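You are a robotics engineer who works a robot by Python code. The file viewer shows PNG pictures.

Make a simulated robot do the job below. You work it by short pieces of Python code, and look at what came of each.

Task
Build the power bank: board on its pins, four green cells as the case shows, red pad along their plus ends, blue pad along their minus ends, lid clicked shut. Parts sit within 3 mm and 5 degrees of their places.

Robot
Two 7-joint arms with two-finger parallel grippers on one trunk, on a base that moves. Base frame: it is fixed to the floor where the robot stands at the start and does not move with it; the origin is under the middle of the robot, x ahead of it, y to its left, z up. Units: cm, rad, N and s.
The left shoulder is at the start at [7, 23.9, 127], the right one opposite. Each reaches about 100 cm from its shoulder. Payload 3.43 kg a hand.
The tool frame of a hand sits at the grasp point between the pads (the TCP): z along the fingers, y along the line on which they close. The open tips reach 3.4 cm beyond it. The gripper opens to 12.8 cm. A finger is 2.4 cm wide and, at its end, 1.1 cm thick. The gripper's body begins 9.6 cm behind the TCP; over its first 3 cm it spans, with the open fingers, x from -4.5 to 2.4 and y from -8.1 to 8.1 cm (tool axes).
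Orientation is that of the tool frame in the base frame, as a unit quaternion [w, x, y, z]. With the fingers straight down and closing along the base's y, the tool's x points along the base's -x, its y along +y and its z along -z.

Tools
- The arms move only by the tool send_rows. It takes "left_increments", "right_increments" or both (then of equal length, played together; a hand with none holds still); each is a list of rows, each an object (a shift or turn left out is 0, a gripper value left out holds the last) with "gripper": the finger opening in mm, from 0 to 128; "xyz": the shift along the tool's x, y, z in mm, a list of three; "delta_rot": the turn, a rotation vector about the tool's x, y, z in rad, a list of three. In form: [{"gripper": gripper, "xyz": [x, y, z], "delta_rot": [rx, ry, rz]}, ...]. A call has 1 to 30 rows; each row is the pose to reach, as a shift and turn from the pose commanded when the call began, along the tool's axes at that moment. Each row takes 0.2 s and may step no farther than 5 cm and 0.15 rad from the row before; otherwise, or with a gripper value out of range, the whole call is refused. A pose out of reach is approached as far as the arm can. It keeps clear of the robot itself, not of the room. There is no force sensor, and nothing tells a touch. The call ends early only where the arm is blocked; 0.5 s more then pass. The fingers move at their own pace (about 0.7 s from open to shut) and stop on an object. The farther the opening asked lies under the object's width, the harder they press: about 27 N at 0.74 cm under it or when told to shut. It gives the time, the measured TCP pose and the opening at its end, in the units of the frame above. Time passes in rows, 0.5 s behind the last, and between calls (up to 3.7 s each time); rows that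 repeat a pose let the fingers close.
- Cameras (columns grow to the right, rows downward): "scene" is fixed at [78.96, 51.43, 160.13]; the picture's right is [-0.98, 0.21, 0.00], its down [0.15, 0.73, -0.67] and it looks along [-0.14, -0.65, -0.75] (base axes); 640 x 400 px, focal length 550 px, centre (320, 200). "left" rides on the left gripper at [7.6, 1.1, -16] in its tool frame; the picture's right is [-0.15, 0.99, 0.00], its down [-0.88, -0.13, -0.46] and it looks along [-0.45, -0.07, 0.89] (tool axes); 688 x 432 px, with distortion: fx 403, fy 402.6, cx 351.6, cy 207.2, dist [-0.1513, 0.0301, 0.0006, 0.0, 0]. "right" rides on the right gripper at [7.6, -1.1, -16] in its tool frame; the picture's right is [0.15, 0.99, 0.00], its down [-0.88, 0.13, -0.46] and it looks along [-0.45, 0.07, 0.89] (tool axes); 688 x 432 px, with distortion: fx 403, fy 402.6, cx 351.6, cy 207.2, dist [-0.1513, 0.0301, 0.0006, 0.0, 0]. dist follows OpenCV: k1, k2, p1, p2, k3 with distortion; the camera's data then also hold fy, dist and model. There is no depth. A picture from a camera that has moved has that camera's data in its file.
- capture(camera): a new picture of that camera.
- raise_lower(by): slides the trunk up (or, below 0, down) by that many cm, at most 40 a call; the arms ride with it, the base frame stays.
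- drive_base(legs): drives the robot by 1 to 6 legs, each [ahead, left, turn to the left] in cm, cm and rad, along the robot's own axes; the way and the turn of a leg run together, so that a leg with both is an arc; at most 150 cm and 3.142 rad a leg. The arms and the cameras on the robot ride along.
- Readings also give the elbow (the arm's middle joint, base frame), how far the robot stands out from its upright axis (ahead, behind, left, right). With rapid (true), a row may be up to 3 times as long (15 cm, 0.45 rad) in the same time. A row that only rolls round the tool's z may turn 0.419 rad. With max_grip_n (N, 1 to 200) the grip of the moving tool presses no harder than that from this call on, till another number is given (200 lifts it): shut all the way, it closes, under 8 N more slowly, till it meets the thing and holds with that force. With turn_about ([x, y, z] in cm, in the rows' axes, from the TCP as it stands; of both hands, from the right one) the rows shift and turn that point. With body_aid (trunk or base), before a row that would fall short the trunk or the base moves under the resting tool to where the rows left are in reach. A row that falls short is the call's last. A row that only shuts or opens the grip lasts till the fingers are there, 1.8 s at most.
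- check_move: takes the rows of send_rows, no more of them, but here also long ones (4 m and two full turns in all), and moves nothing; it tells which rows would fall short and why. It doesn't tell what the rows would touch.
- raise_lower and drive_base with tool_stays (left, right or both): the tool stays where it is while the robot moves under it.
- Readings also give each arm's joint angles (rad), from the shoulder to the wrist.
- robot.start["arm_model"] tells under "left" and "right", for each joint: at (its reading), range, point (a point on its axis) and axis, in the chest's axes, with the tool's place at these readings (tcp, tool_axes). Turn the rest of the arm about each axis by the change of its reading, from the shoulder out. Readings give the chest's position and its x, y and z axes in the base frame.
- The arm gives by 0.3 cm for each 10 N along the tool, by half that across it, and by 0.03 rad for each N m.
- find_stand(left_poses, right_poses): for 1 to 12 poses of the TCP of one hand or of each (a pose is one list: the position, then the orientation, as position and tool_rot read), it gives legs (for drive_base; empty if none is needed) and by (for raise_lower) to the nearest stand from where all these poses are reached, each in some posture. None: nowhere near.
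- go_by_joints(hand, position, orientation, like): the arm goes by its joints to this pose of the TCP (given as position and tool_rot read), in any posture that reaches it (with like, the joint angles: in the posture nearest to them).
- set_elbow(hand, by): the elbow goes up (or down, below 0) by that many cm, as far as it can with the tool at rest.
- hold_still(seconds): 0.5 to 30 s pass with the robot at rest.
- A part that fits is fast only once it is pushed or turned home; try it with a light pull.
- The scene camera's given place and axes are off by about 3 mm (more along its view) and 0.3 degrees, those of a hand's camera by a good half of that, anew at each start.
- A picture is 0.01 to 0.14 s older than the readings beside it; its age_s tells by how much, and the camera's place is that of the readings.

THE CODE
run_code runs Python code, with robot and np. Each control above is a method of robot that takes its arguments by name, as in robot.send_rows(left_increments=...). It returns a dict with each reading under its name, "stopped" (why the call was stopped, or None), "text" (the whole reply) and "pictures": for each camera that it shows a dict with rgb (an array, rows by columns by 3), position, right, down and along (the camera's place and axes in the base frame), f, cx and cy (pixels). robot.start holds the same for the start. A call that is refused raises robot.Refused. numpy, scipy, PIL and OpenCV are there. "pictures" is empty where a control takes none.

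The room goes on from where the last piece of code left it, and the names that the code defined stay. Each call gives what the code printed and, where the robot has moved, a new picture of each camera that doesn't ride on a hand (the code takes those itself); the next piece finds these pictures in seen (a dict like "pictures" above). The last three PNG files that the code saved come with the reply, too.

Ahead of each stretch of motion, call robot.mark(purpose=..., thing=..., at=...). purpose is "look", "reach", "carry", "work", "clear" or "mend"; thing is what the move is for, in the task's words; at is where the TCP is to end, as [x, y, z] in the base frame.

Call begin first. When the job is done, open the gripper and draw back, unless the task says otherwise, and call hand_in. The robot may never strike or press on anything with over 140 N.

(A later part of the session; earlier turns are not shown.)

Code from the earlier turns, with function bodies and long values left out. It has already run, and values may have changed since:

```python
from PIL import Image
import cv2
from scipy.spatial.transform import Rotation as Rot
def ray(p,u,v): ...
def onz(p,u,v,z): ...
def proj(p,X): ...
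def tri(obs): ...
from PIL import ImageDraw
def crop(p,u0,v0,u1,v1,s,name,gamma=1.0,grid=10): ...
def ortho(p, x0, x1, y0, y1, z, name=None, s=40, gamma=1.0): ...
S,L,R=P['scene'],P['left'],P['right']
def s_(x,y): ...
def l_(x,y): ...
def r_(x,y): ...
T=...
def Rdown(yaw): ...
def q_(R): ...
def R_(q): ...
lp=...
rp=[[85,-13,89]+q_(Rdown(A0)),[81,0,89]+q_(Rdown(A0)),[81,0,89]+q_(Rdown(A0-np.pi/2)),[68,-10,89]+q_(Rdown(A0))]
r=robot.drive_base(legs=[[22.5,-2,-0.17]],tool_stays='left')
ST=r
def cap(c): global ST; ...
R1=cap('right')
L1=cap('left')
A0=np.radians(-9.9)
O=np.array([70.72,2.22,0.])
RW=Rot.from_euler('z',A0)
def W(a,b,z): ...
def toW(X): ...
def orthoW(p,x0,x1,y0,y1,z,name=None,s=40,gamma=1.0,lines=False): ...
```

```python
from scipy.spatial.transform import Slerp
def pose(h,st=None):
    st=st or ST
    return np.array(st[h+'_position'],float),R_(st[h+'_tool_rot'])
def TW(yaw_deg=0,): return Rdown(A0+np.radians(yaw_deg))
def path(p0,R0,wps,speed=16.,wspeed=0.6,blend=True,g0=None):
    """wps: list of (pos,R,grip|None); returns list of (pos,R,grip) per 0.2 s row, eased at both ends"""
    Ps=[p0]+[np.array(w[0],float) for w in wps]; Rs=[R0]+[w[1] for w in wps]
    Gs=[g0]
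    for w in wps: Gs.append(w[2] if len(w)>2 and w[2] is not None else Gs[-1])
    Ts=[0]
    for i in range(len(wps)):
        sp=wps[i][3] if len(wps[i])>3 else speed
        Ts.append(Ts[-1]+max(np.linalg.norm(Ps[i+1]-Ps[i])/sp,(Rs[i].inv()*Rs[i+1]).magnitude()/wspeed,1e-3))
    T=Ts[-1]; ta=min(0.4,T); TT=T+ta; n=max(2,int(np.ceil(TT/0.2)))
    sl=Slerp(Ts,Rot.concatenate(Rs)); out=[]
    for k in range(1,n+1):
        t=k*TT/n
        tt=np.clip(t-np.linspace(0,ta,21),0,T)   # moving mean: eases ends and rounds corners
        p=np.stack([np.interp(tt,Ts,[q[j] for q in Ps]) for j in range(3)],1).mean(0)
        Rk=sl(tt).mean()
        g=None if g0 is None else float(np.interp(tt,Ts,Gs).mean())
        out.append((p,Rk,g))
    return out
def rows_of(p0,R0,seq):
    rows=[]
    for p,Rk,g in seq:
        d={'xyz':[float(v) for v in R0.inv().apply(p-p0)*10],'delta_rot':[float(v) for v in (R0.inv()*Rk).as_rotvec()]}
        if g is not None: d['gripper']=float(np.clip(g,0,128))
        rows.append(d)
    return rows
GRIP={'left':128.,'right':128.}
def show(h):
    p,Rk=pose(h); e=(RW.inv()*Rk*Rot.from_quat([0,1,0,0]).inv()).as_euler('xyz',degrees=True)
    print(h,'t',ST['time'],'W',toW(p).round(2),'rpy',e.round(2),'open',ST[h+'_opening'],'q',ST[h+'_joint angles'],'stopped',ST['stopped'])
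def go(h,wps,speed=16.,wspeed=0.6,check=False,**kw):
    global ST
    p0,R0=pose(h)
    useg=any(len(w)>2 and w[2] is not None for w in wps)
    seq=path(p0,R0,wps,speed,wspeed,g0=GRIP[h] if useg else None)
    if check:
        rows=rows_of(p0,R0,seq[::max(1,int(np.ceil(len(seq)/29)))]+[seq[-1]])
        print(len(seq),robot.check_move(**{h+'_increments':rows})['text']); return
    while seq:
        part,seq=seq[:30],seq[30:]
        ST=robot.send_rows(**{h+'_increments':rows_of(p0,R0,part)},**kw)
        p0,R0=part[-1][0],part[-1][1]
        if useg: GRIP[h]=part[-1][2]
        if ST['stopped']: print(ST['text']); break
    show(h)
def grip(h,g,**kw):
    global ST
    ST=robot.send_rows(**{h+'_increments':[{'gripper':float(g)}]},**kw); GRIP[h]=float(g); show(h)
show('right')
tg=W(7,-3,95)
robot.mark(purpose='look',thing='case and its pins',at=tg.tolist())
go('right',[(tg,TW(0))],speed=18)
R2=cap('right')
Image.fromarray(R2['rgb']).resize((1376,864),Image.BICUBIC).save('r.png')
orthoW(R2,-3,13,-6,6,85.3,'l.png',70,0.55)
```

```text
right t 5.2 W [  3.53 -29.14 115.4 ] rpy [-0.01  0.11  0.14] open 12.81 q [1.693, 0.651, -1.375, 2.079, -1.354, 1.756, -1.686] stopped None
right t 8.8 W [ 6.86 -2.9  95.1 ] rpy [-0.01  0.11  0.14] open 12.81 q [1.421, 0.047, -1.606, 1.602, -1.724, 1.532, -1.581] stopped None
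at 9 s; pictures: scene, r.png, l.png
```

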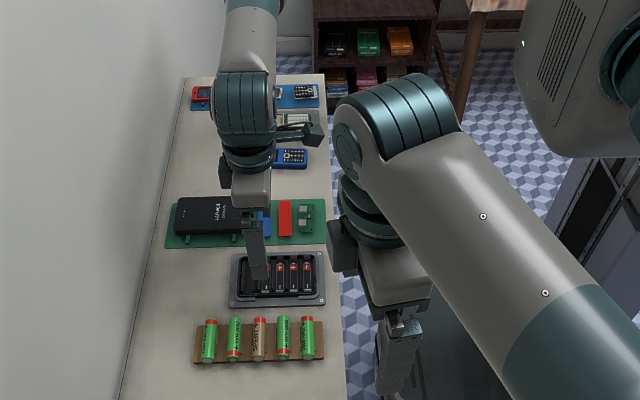

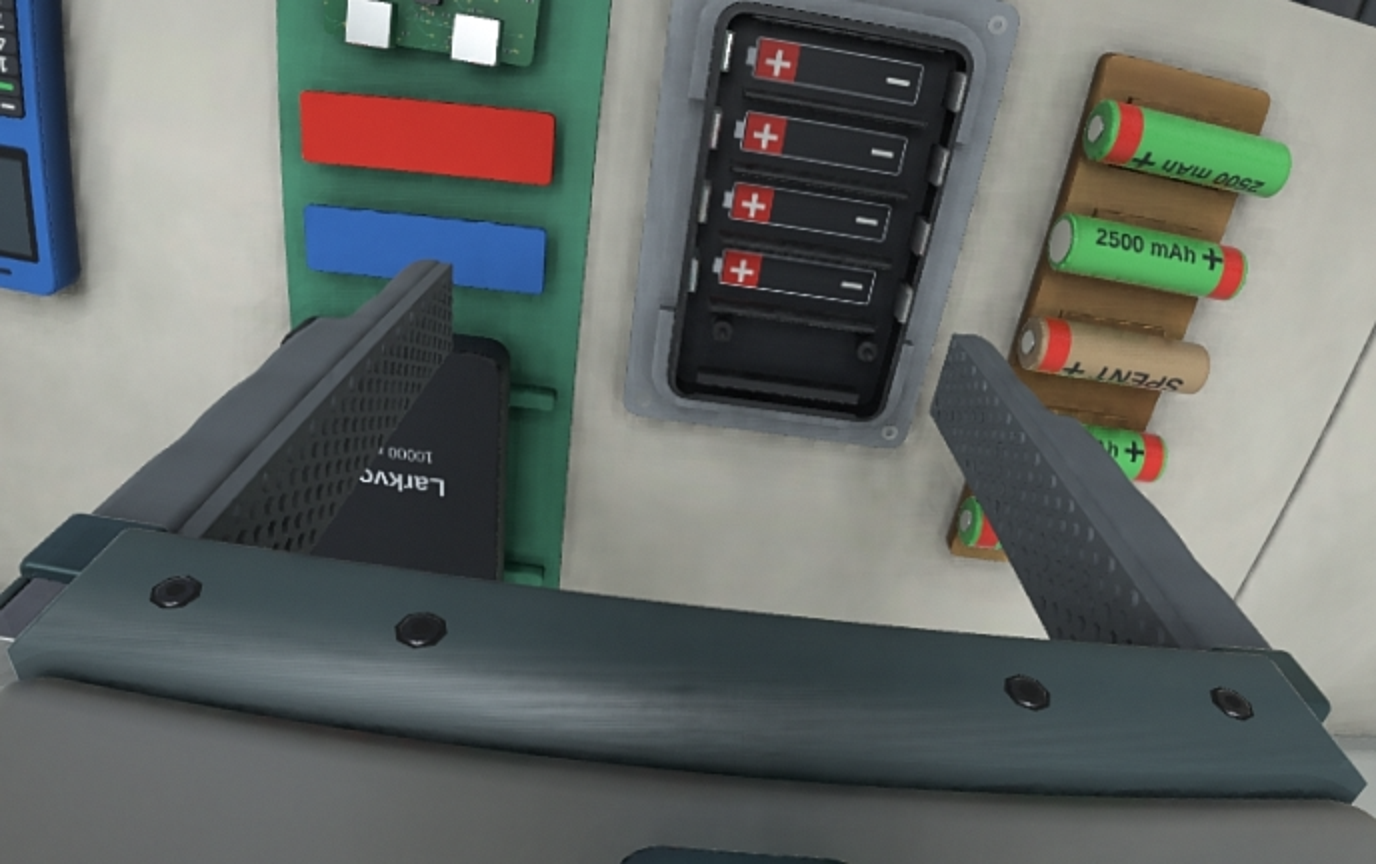

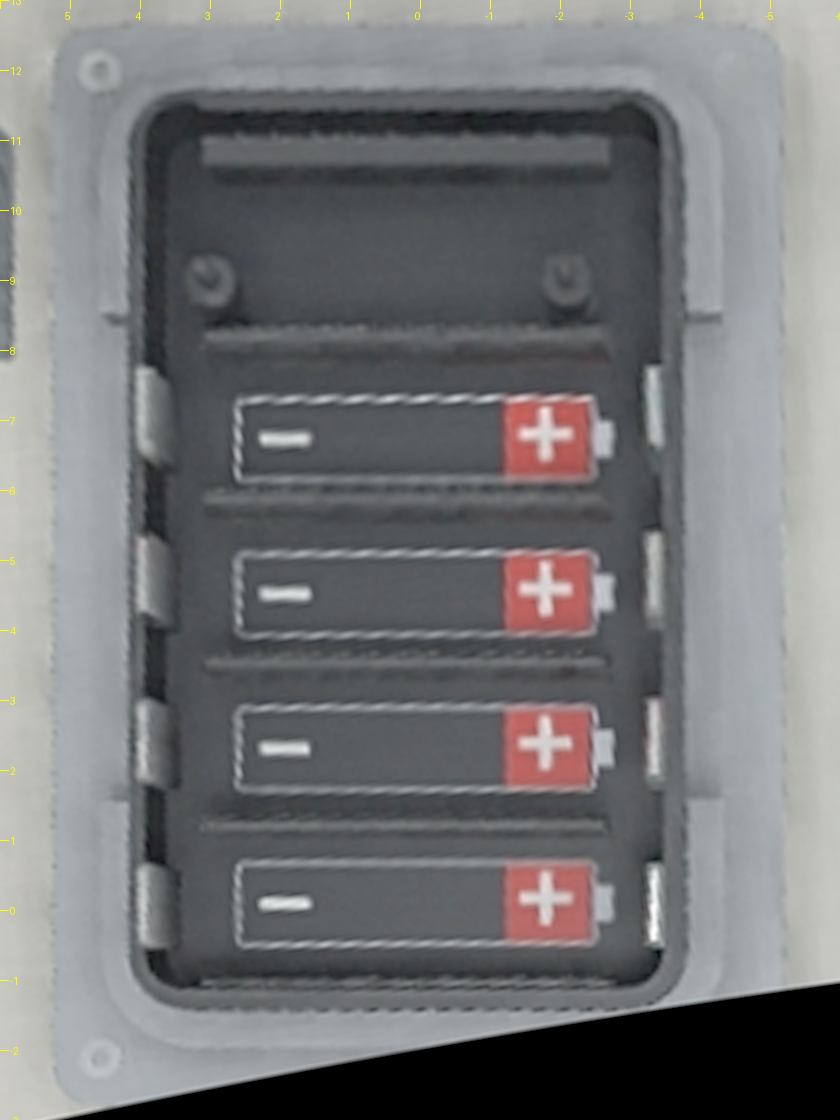

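```python
def capn(c,n=5):
    ps=[cap(c) for _ in range(n)]
    p=dict(ps[-1]); p['rgb']=np.mean([q['rgb'].astype(float) for q in ps],0)
    if c!='scene': p['tool']=pose(c); p['open']=ST[c+'_opening']
    p['cam']=c
    return p
R2=capn('right',8); S2=capn('scene',8); L2=capn('left',8)
crop(R2,315,120,475,230,8,'r.png',0.5,10)
crop(R2,330,0,510,110,7,'l.png',0.5,10)
crop(S2,225,245,330,312,12,'s.png',0.5,5)
print(R2['position'],R2['tool'][0], R2['tool'][1].inv().apply(R2['position']-R2['tool'][0]))
```

```text
[ 69.36  -1.78 111.07] [76.98 -1.82 95.1 ] [  7.54840653  -1.25449253 -15.95477068]
at 9 s; pictures: r.png, l.png, s.png
```

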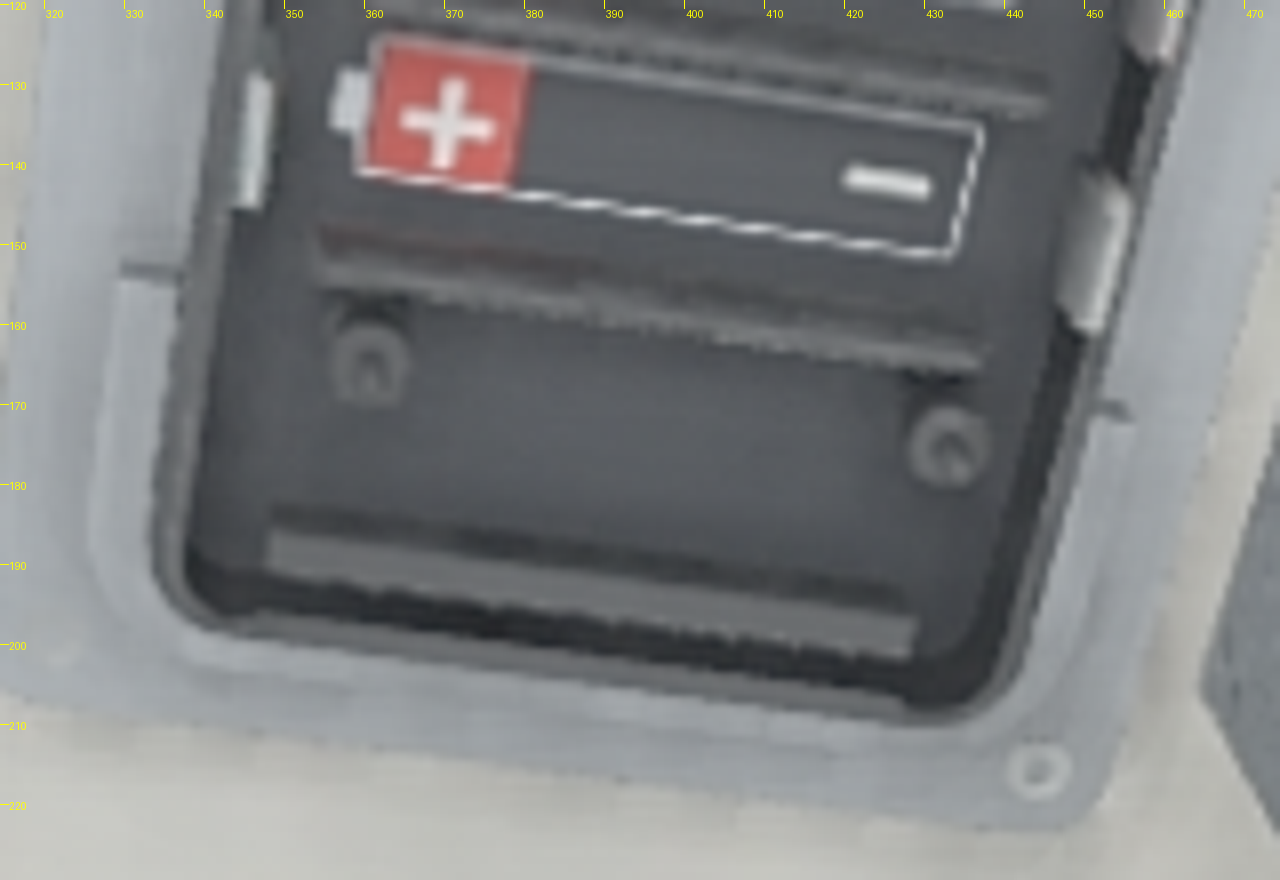

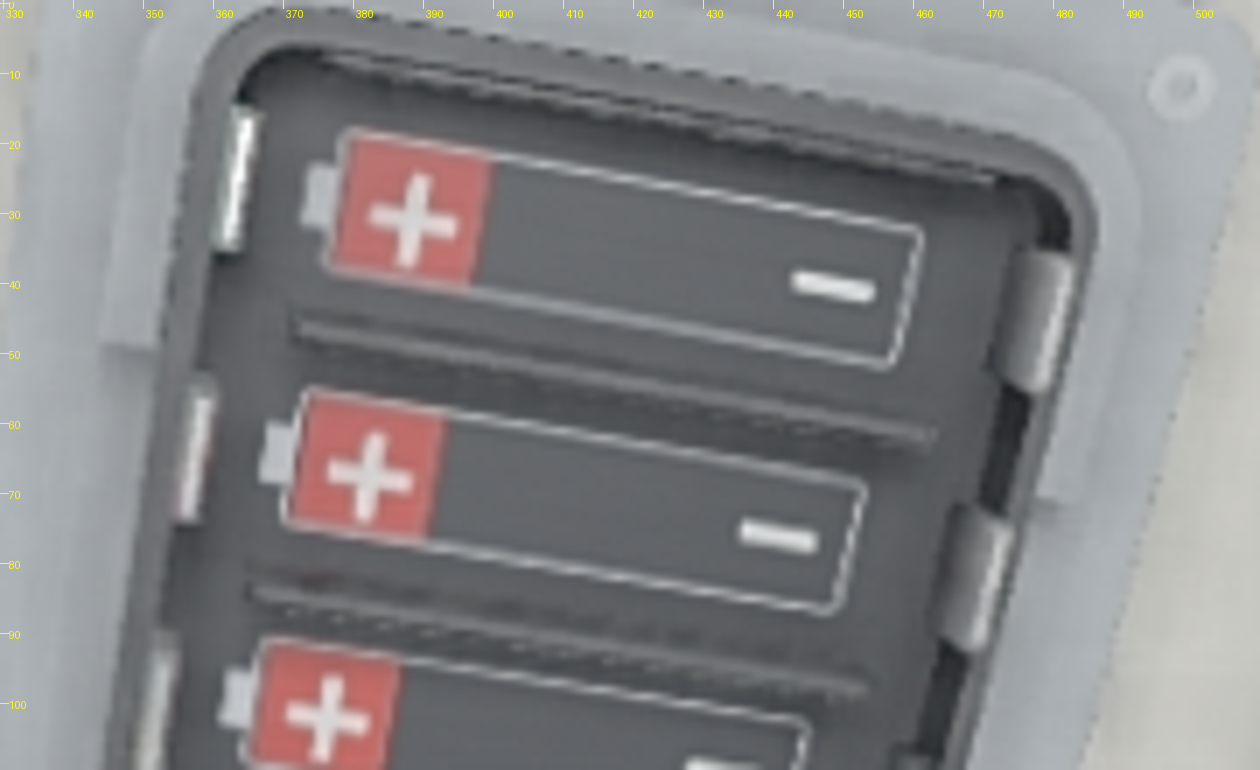

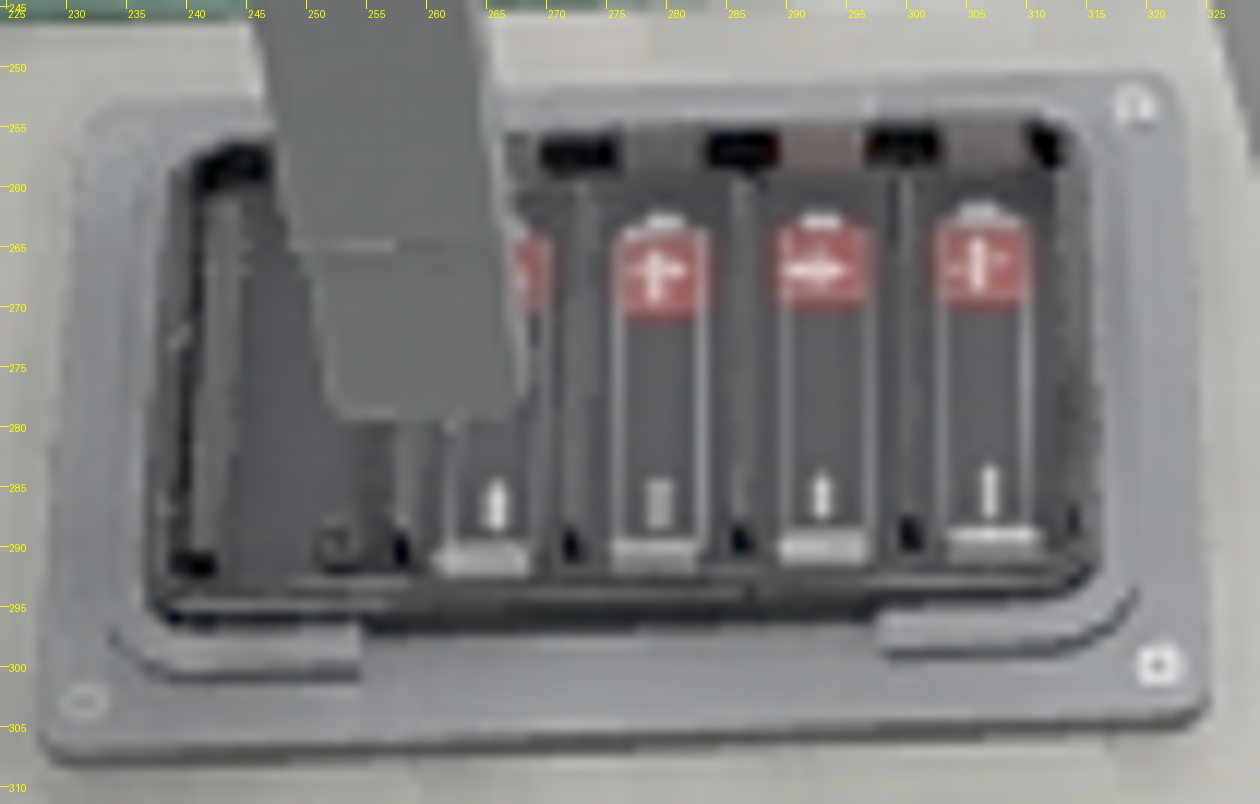

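```python
from scipy.optimize import least_squares
st0=robot.start
R['cam']='right';R['tool']=pose('right',st0);L['cam']='left';L['tool']=pose('left',st0);S['cam']='scene'
R1['cam']='right';R1['tool']=(np.array([69.19,-27.09,115.4]),R_([-0.001,0.085,0.996,0.0]))
def cc(p,u0,v0,s): return lambda x,y:(p,u0+x/s-.5,v0+y/s-.5)
r1=cc(R1,450,40,5); ra=cc(R2,315,120,8); rb=cc(R2,330,0,7); s2=cc(S2,225,245,12); rf=cc(R2,0,0,2)
def add(k,*o): T.setdefault(k,[]).extend(o)
add('plus1',r1(672,272),rb(414,220));add('plus2',r1(641,360),rb(370,476));add('plus3',r1(610,446),rb(327,718));add('plus4',r1(580,533),ra(448,125))
add('minus1',r1(803,299),rb(833,287));add('minus2',r1(771,386),rb(778,536));add('minus3',r1(739,470));add('minus4',r1(707,552),ra(887,183),s2(497,505))
add('scr n+',r1(914,222),rb(1181,87),s2(1158,664));add('scr f+',r1(717,751),ra(1039,770),s2(83,701));add('scr n-',r1(596,154),s2(1134,105),r_(699,263))
add('boss-',r1(553,607),ra(370,365),s_(628,474));add('boss+',r1(720,640),ra(948,447),s2(341,547))
add('usb1',r1(209,196),rf(369,24));add('usb2',r1(339,229),rf(476,39));add('hole',r1(397,168))
add('red a',r1(74,268),rf(300,90));add('red b',r1(403,323),rf(556,113));add('red c',r1(379,417),rf(552,186));add('red d',r1(53,362),rf(302,162))
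add('blue a',r1(37,421),rf(304,204));add('blue b',r1(354,466),rf(547,228));add('blue c',r1(332,556),rf(544,294));add('blue d',r1(17,511),rf(306,269))
crop(R2,185,120,245,200,10,'l.png',0.8,5); crop(R2,450,155,510,235,10,'r.png',0.8,5)
tp,tR=R2['tool']
for y in(-6.4,6.4,-7.5,7.5):
    for x in (1.2,-1.2):
        print(x,y,proj(R2,tp+tR.apply([x,y,3.4])).round(1))
a=Image.open('l.png');b=Image.open('r.png');c=Image.new('RGB',(1200,800));c.paste(a,(0,0));c.paste(b,(600,0));c.save('r.png')
import os;os.remove('l.png')
```

```text
1.2 -6.4 [[231.3 130. ]]
-1.2 -6.4 [[230.4 173.9]]
1.2 6.4 [[479.4 164.9]]
-1.2 6.4 [[467.2 205.6]]
1.2 -7.5 [[209.9 127.3]]
-1.2 -7.5 [[209.9 171.3]]
1.2 7.5 [[499.1 168. ]]
-1.2 7.5 [[486.2 208.2]]
at 9 s; pictures: r.png
```

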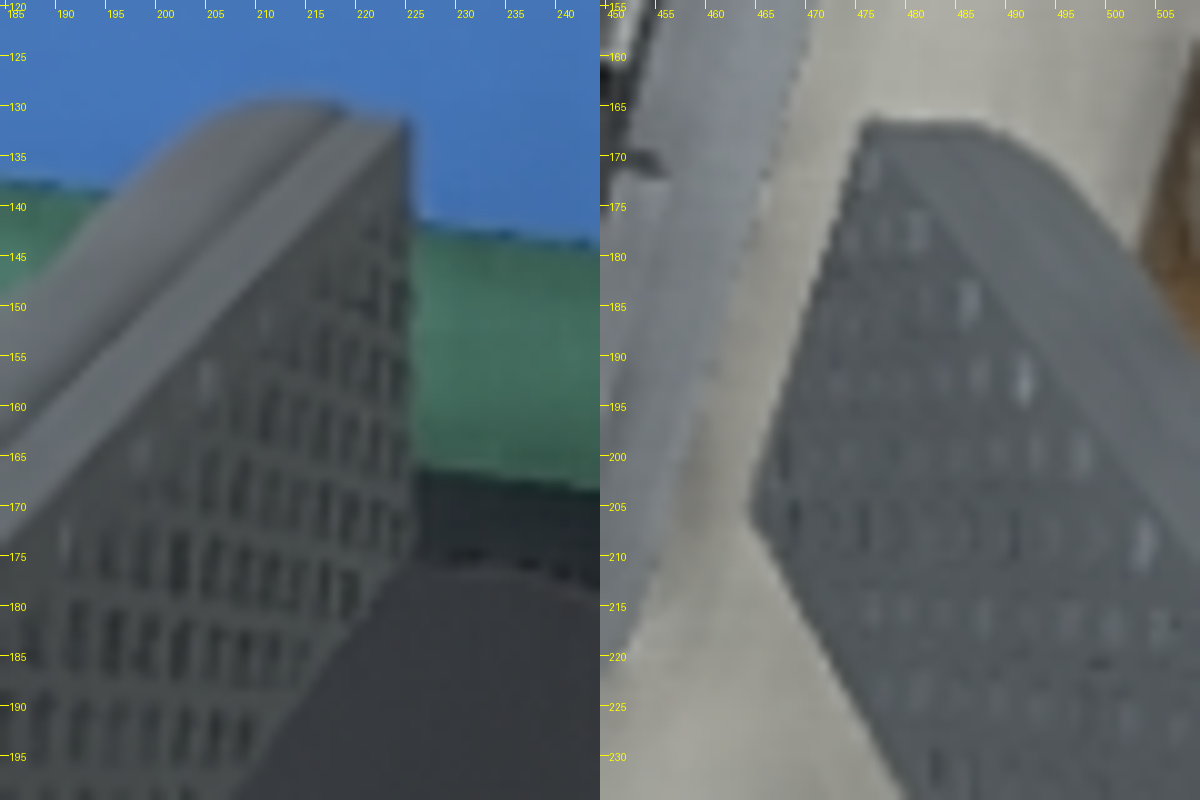

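```python
def side(names,out):
    ims=[Image.open(n).convert('RGB') for n in names]
    c=Image.new('RGB',(sum(i.size[0] for i in ims),max(i.size[1] for i in ims)));x=0
    for i in ims: c.paste(i,(x,0));x+=i.size[0]
    for n in names: os.remove(n)
    c.save(out)
crop(L2,195,150,255,230,10,'a.png',0.8,5); crop(L2,460,110,520,190,10,'b.png',0.8,5); side(['a.png','b.png'],'l.png')
tp,tR=L2['tool']
for y in(-6.4,6.4):
    for x in (1.2,-1.2):
        print(x,y,proj(L2,tp+tR.apply([x,y,3.4])).round(1))
for p in (R,R1,R2,L,L2):
    tp,tR=p['tool']; print(tR.inv().apply(p['position']-tp).round(3), tR.inv().apply(p['along']).round(4),tR.inv().apply(p['right']).round(4))
print(robot.capture(camera='right')['text'])
```

```text
1.2 -6.4 [[222.3 162.4]]
-1.2 -6.4 [[234.7 203.5]]
1.2 6.4 [[472.8 127.1]]
-1.2 6.4 [[473.8 171.5]]
[  7.589  -1.237 -15.882] [-0.4512  0.069   0.8897] [ 0.1491  0.9888 -0.0011]
[  7.7    -1.139 -16.054] [-0.4501  0.065   0.8907] [0.1465 0.9892 0.002 ]
[  7.548  -1.254 -15.955] [-0.4495  0.0662  0.8909] [1.456e-01 9.893e-01 1.000e-04]
[  7.348   1.235 -15.96 ] [-0.4504 -0.0671  0.8903] [-1.473e-01  9.891e-01  1.000e-04]
[  7.391   1.255 -15.805] [-0.451  -0.0668  0.8901] [-1.458e-01  9.893e-01  4.000e-04]
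taken
at 9 s; pictures: l.png
```

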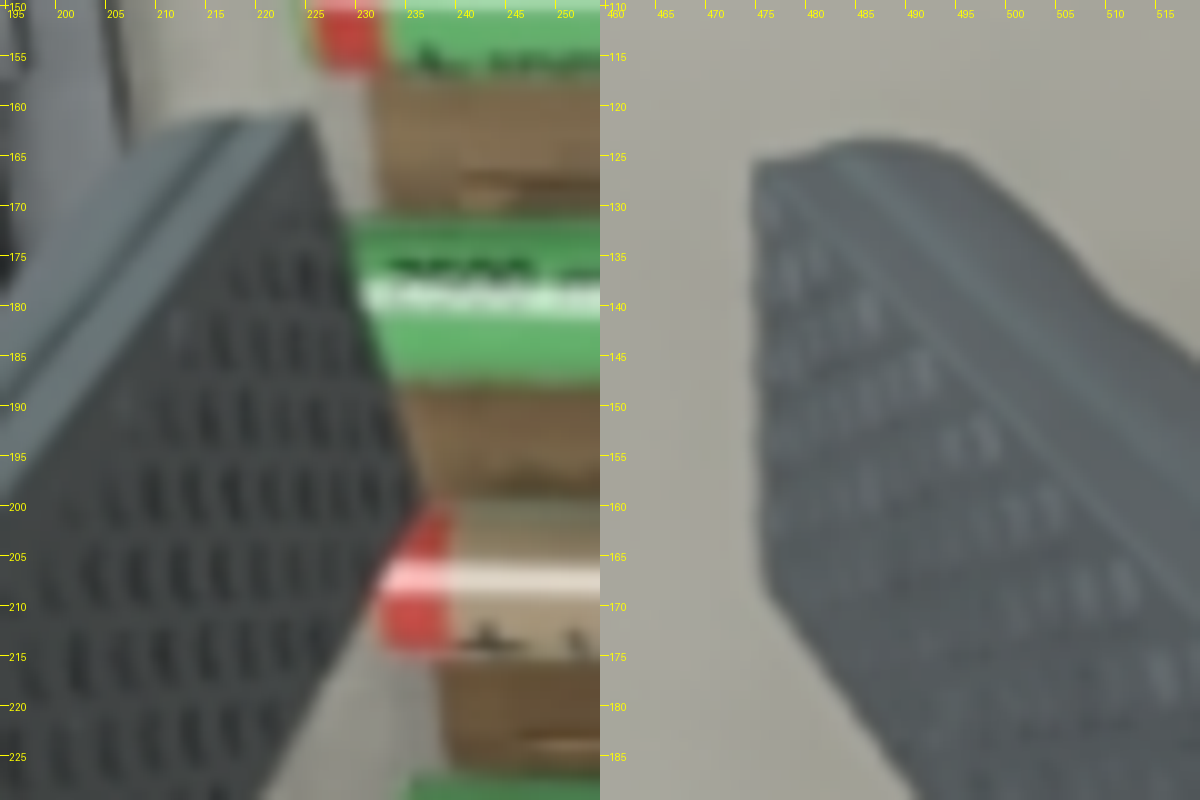

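```python
for i in range(3):
    r=robot.capture(camera='right'); print(r.keys(), r['pictures']['right']['position'], r['pictures']['right']['along'])
print(ST['text'])
r=robot.check_move(right_increments=[{'xyz':[0,0,0]}]); print(r.keys(), r['text'])
def fk(h,st):
    m=robot.start['arm_model'][h]; q=st[h+'_joint angles']
    p=np.array(m['tcp'],float); Rm=Rot.from_matrix(np.array(m['tool_axes']).T)
    for j in range(6,-1,-1):
        Rj=Rot.from_rotvec(np.array(m['axis'][j])/np.linalg.norm(m['axis'][j])*(q[j]-m['at'][j])); c=np.array(m['point'][j])
        p=c+Rj.apply(p-c); Rm=Rj*Rm
    C=np.array(st['chest axes']); 
    return np.array(st['chest position'])+C@p, np.array(st['chest position'])+C.T@p
print(fk('right',ST),fk('left',ST))
```

```text
dict_keys(['stopped', 'text', 'taken', 'pictures']) [ 69.36  -1.78 111.07] [ 0.4524 -0.0108 -0.8918]
dict_keys(['stopped', 'text', 'taken', 'pictures']) [ 69.36  -1.78 111.07] [ 0.4524 -0.0108 -0.8918]
dict_keys(['stopped', 'text', 'taken', 'pictures']) [ 69.36  -1.78 111.07] [ 0.4524 -0.0108 -0.8918]
time: 8.8
left_position: [67.84, 24.54, 111.34]
left_tool_rot: [0.001, 0.001, 1.0, 0.0]
left_opening: 12.81
left_joint angles: [1.74, 1.279, -1.491, 2.386, -1.365, 1.7, -1.854]
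left_elbow: [54.89, 55.46, 130.28]
right_position: [76.98, -1.82, 95.1]
right_tool_rot: [-0.001, 0.085, 0.996, 0.0]
right_opening: 12.81
right_joint angles: [1.421, 0.047, -1.606, 1.602, -1.724, 1.532, -1.581]
right_elbow: [67.22, -34.71, 120.61]
right joints allow a turn about the tool's z of: [4.712, -1.396]
trunk travel left (down, up): [-75.3, 18.7]
robot x, y, heading: [22.1, -3.53, -0.171]
stands out: [59.3, 29.9, 71.4, 30.5]
chest position: [22.94, -3.76, 127.33]
chest axes: [[0.9855, -0.1698, -0.0037], [0.1698, 0.9855, -0.002], [0.004, 0.0013, 1.0]]
dict_keys(['stopped', 'text', 'every row is in reach', 'pictures']) every row is in reach
(array([73.08544178, 15.98356354, 95.96712591]), array([76.54375899, -1.99812192, 95.52580841])) (array([ 55.49856633,  37.83539233, 112.02669988]), array([ 67.41510422,  24.51064952, 111.60878147]))
at 9 s; pictures: scene
```

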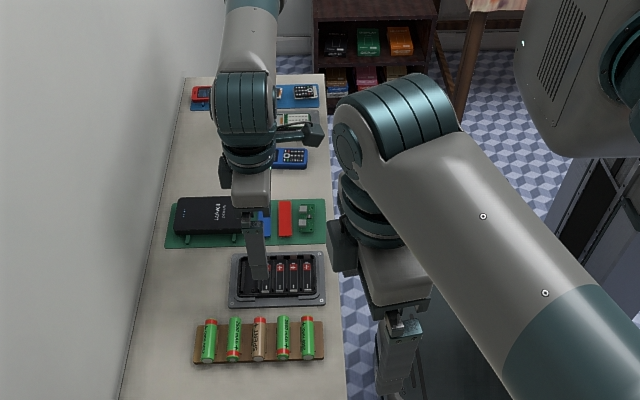

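```python
def camR(p): 
    return Rot.from_matrix(np.stack([p['right'],p['down'],p['along']],1))
VIEWS=[S,L,R,R1,R2,L2]
def givenmount(h):
    vs=[p for p in VIEWS if p['cam']==h]
    return np.mean([p['tool'][1].inv().apply(p['position']-p['tool'][0]) for p in vs],0), Rot.concatenate([p['tool'][1].inv()*camR(p) for p in vs]).mean()
GM={h:givenmount(h) for h in('left','right')}
def toolest(p):
    t,Rm=GM[p['cam']]; Rt=camR(p)*Rm.inv(); pt=p['position']-Rt.apply(t)
    return (pt+p['tool'][0])/2, Rot.concatenate([Rt,p['tool'][1]]).mean()
def mk(p,pos,Rc):
    q=dict(p); M=Rc.as_matrix(); q['position']=pos; q['right'],q['down'],q['along']=M[:,0],M[:,1],M[:,2]; return q
FING={'right':[((1,-1),225.5,131.2),((-1,-1),226,175.3),((1,1),475.8,166.2),((-1,1),464.3,206.2)],
      'left':[((1,-1),225.2,160.8),((-1,-1),236.8,199.6),((1,1),474.8,125.3),((-1,1),475.8,168.6)]}
def BA(T,verbose=True):
    keys=[k for k in T if len(T[k])>=2]
    hv=[]
    for k in keys:
        for o in T[k]:
            if o[0]['cam']!='scene' and not any(o[0] is v for v in hv): hv.append(o[0])
    te=[toolest(p) for p in hv]
    X0=np.array([tri(T[k])[0] for k in keys])
    nv=len(hv)
    def unpack(x):
        mo={h:(GM[h][0]+x[6*i:6*i+3],GM[h][1]*Rot.from_rotvec(x[6*i+3:6*i+6])) for i,h in enumerate(('left','right'))}
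        sc=mk(S,S['position']+x[12:15],camR(S)*Rot.from_rotvec(x[15:18]))
        cams={};tools={}
        for i,p in enumerate(hv):
            d=x[20+6*i:26+6*i]; pt=te[i][0]+d[:3]; Rt=te[i][1]*Rot.from_rotvec(d[3:]); t,Rm=mo[p['cam']]
            cams[id(p)]=mk(p,pt+Rt.apply(t),Rt*Rm); tools[id(p)]=(pt,Rt)
        return mo,sc,cams,tools,X0+x[20+6*nv:].reshape(-1,3)
    def res(x):
        mo,sc,cams,tools,X=unpack(x); r=[]
        for i in (0,1): r+=list(x[6*i:6*i+3]/0.18)+list(x[6*i+3:6*i+6]/0.003)
        r+=list(x[12:15]/0.35)+list(x[15:18]/0.005)+list(x[18:20]/0.04)
        for i in range(nv): r+=list(x[20+6*i:23+6*i]/0.05)+list(x[23+6*i:26+6*i]/0.0012)
        for h in FING:
            c=mk(R,*mo[h])
            for (sx,sy),u,v in FING[h]:
                r+=list((proj(c,[sx*(1.2+x[18]),sy*6.405,3.4+x[19]])[0]-[u,v])/0.5)
        for k,Xk in zip(keys,X):
            for p,u,v in T[k]:
                c=sc if p['cam']=='scene' else cams[id(p)]
                sg=0.3 if k[:3] in('plu','min','scr') else 0.7
                r+=list((proj(c,Xk)[0]-[u,v])/sg)
        return np.array(r)
    s=least_squares(res,np.zeros(20+6*nv+X0.size),loss='soft_l1',x_scale='jac',max_nfev=15)
    mo,sc,cams,tools,X=unpack(s.x)
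    if verbose:
        print('rms',np.sqrt(np.mean(s.fun**2)).round(2),'x',s.x[:20].round(4))
        for k,Xk in zip(keys,X): print(k,toW(Xk).round(2))
    return mo,sc,cams,tools,dict(zip(keys,X))
MO,SC,CAMS,TOOLS,X=BA(T)
print(MO['left'][0],MO['right'][0])
```

```text
rms 0.64 x [ 2.860e-02 -9.880e-02 -2.980e-02 -4.600e-03 -1.000e-04 -1.300e-03
  1.300e-02  1.079e-01  1.626e-01 -1.600e-03  1.900e-03  2.200e-03
 -4.820e-02  3.050e-02 -1.040e-02 -3.300e-03  2.000e-04  2.000e-04
 -2.720e-02 -4.000e-03]
plus1 [ 7.000e-02 -1.700e+00  8.548e+01]
plus2 [ 2.26 -1.69 85.45]
plus3 [ 4.44 -1.71 85.47]
plus4 [ 6.64 -1.7  85.47]
minus1 [2.000e-02 1.970e+00 8.547e+01]
minus2 [ 2.2   1.98 85.47]
minus3 [ 4.38  1.96 85.46]
mat a [ -3.56 -17.26  84.65]
mat b [-3.61 -6.95 84.7 ]
red a [  2.65 -16.14  85.62]
red b [ 2.47 -8.09 85.66]
red c [ 4.7  -8.01 85.76]
red d [  4.87 -16.09  85.68]
blue a [  6.27 -16.1   85.63]
blue b [ 6.09 -8.11 85.59]
blue c [ 8.26 -8.02 85.78]
blue d [  8.46 -16.08  85.72]
usb1 [  0.45 -13.71  86.24]
usb2 [  0.58 -10.5   86.28]
hole [-0.9  -9.33 85.69]
minus4 [ 6.57  1.97 85.47]
scr n+ [-2.18  4.62 85.25]
scr f+ [11.83  4.65 85.29]
scr n- [-2.14 -4.41 85.27]
boss- [ 8.54 -2.06 86.15]
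boss+ [ 8.58  2.87 86.03]
[  7.39778788   1.14613594 -15.91220063] [  7.62572128  -1.10208955 -15.80127109]
at 9 s; pictures: none, as the robot has not moved
```

```python
def CAM(p):
    if p['cam']=='scene':
        q=dict(SC); q['rgb']=p['rgb']; return q
    if id(p) in CAMS: return CAMS[id(p)]
    pt,Rt=toolest(p); t,Rm=MO[p['cam']]
    return mk(p,pt+Rt.apply(t),Rt*Rm)
def multi(ps,box,z,name,s,gamma=0.55,lines=True):
    ims=[orthoW(CAM(p) if not p.get('fixed') else p,*box,z,None,s,gamma,lines) for p in ps]
    c=Image.new('RGB',(sum(i.size[0] for i in ims),ims[0].size[1]));x=0
    for i in ims: c.paste(i,(x,0));x+=i.size[0]
    c.save(name)
multi([S,R2,R1],(-2,12.5,-4.6,4.8),86.45,'r.png',52)
multi([S,R2,R1],(-2,9.5,-17,-7.5),85.68,'l.png',52,0.8)
```

```text
code7:12: RuntimeWarning: invalid value encountered in power
  im=(255*(im/255.)**gamma).astype(np.uint8)
code7:12: RuntimeWarning: invalid value encountered in cast
  im=(255*(im/255.)**gamma).astype(np.uint8)
at 9 s; pictures: r.png, l.png
```

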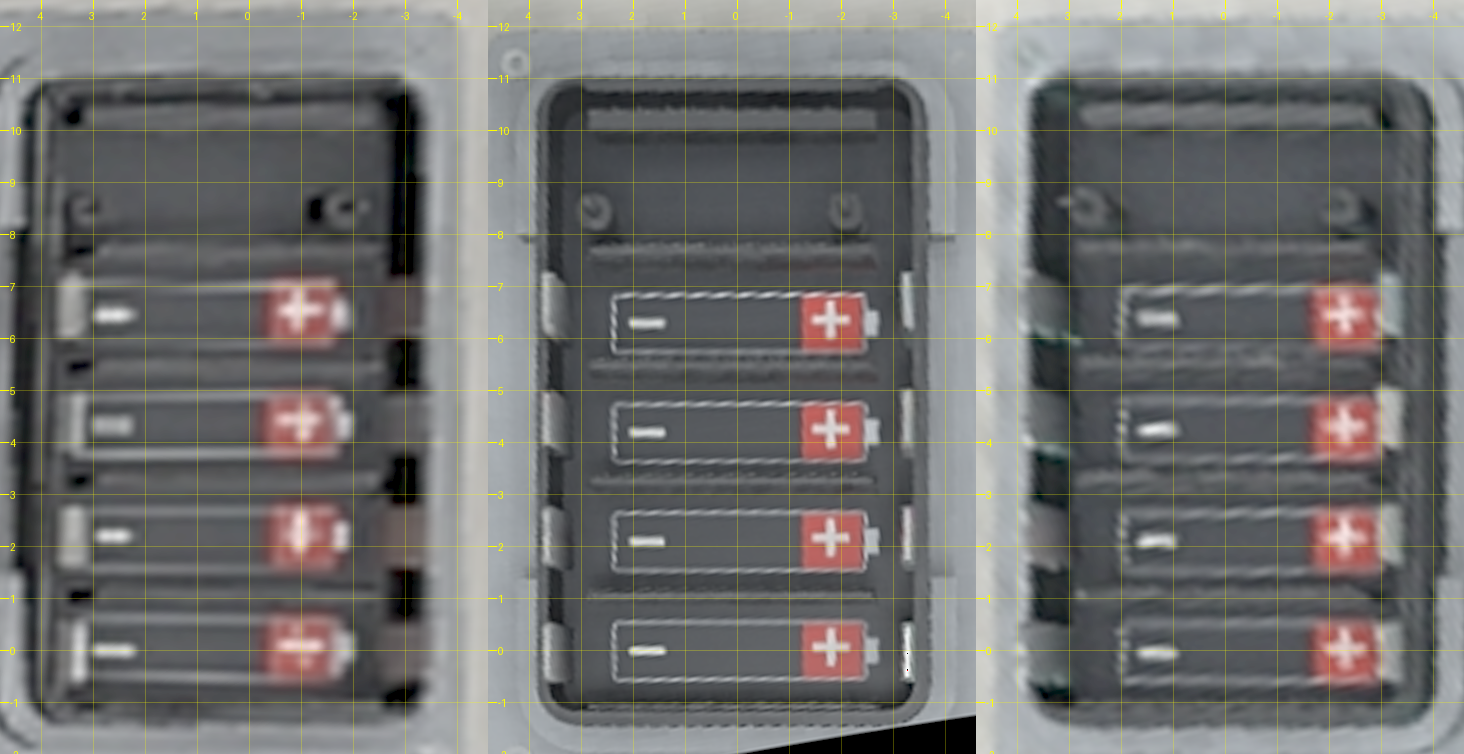

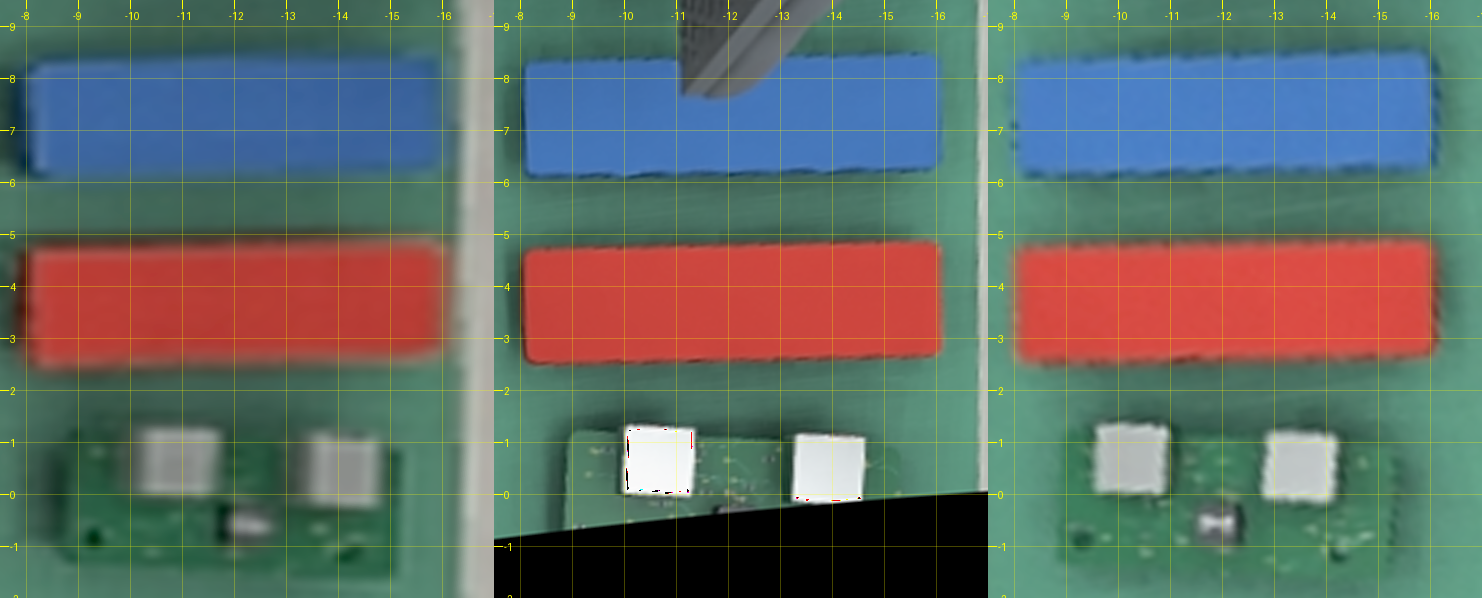

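```python
_o=orthoW
def orthoW(p,*a,**k):
    q=dict(p); q['rgb']=np.clip(p['rgb'],0,255).astype(np.uint8); return _o(q,*a,**k)
robot.mark(purpose='reach',thing='board',at=W(0.52,-12.1,89.3).tolist())
go('right',[(W(0.55,-12.1,91.6),TW(-2.3),64)],speed=14)
R3=capn('right',6); VIEWS.append(R3)
Image.fromarray(R3['rgb'].astype(np.uint8)).resize((1376,864),Image.BICUBIC).save('r.png')
multi([R3],(-3,4,-17,-7),86.27,'l.png',110,0.8)
tp,tR=toolest(R3); print(toW(tp))
for y in(-1,1):
    for x in (1.173,-1.173):
        print(x,y,proj(CAM(R3),tp+tR.apply([x,y*R3['open']/2,3.4])).round(1))
crop(R3,260,90,440,210,7,'s.png',0.8,10)
```

```text
right t 10.7 W [  0.55 -12.3   91.62] rpy [ 0.02 -0.23 -2.27] open 6.42 q [1.361, 0.262, -1.665, 1.958, -1.822, 1.51, -1.386] stopped None
[  0.63481845 -12.21596881  91.63322709]
1.173 -1 [[289.7 139.7]]
-1.173 -1 [[286.1 182.4]]
1.173 1 [[416.3 157.3]]
-1.173 1 [[406.8 198.5]]
at 11 s; pictures: scene, r.png, l.png, s.png
```

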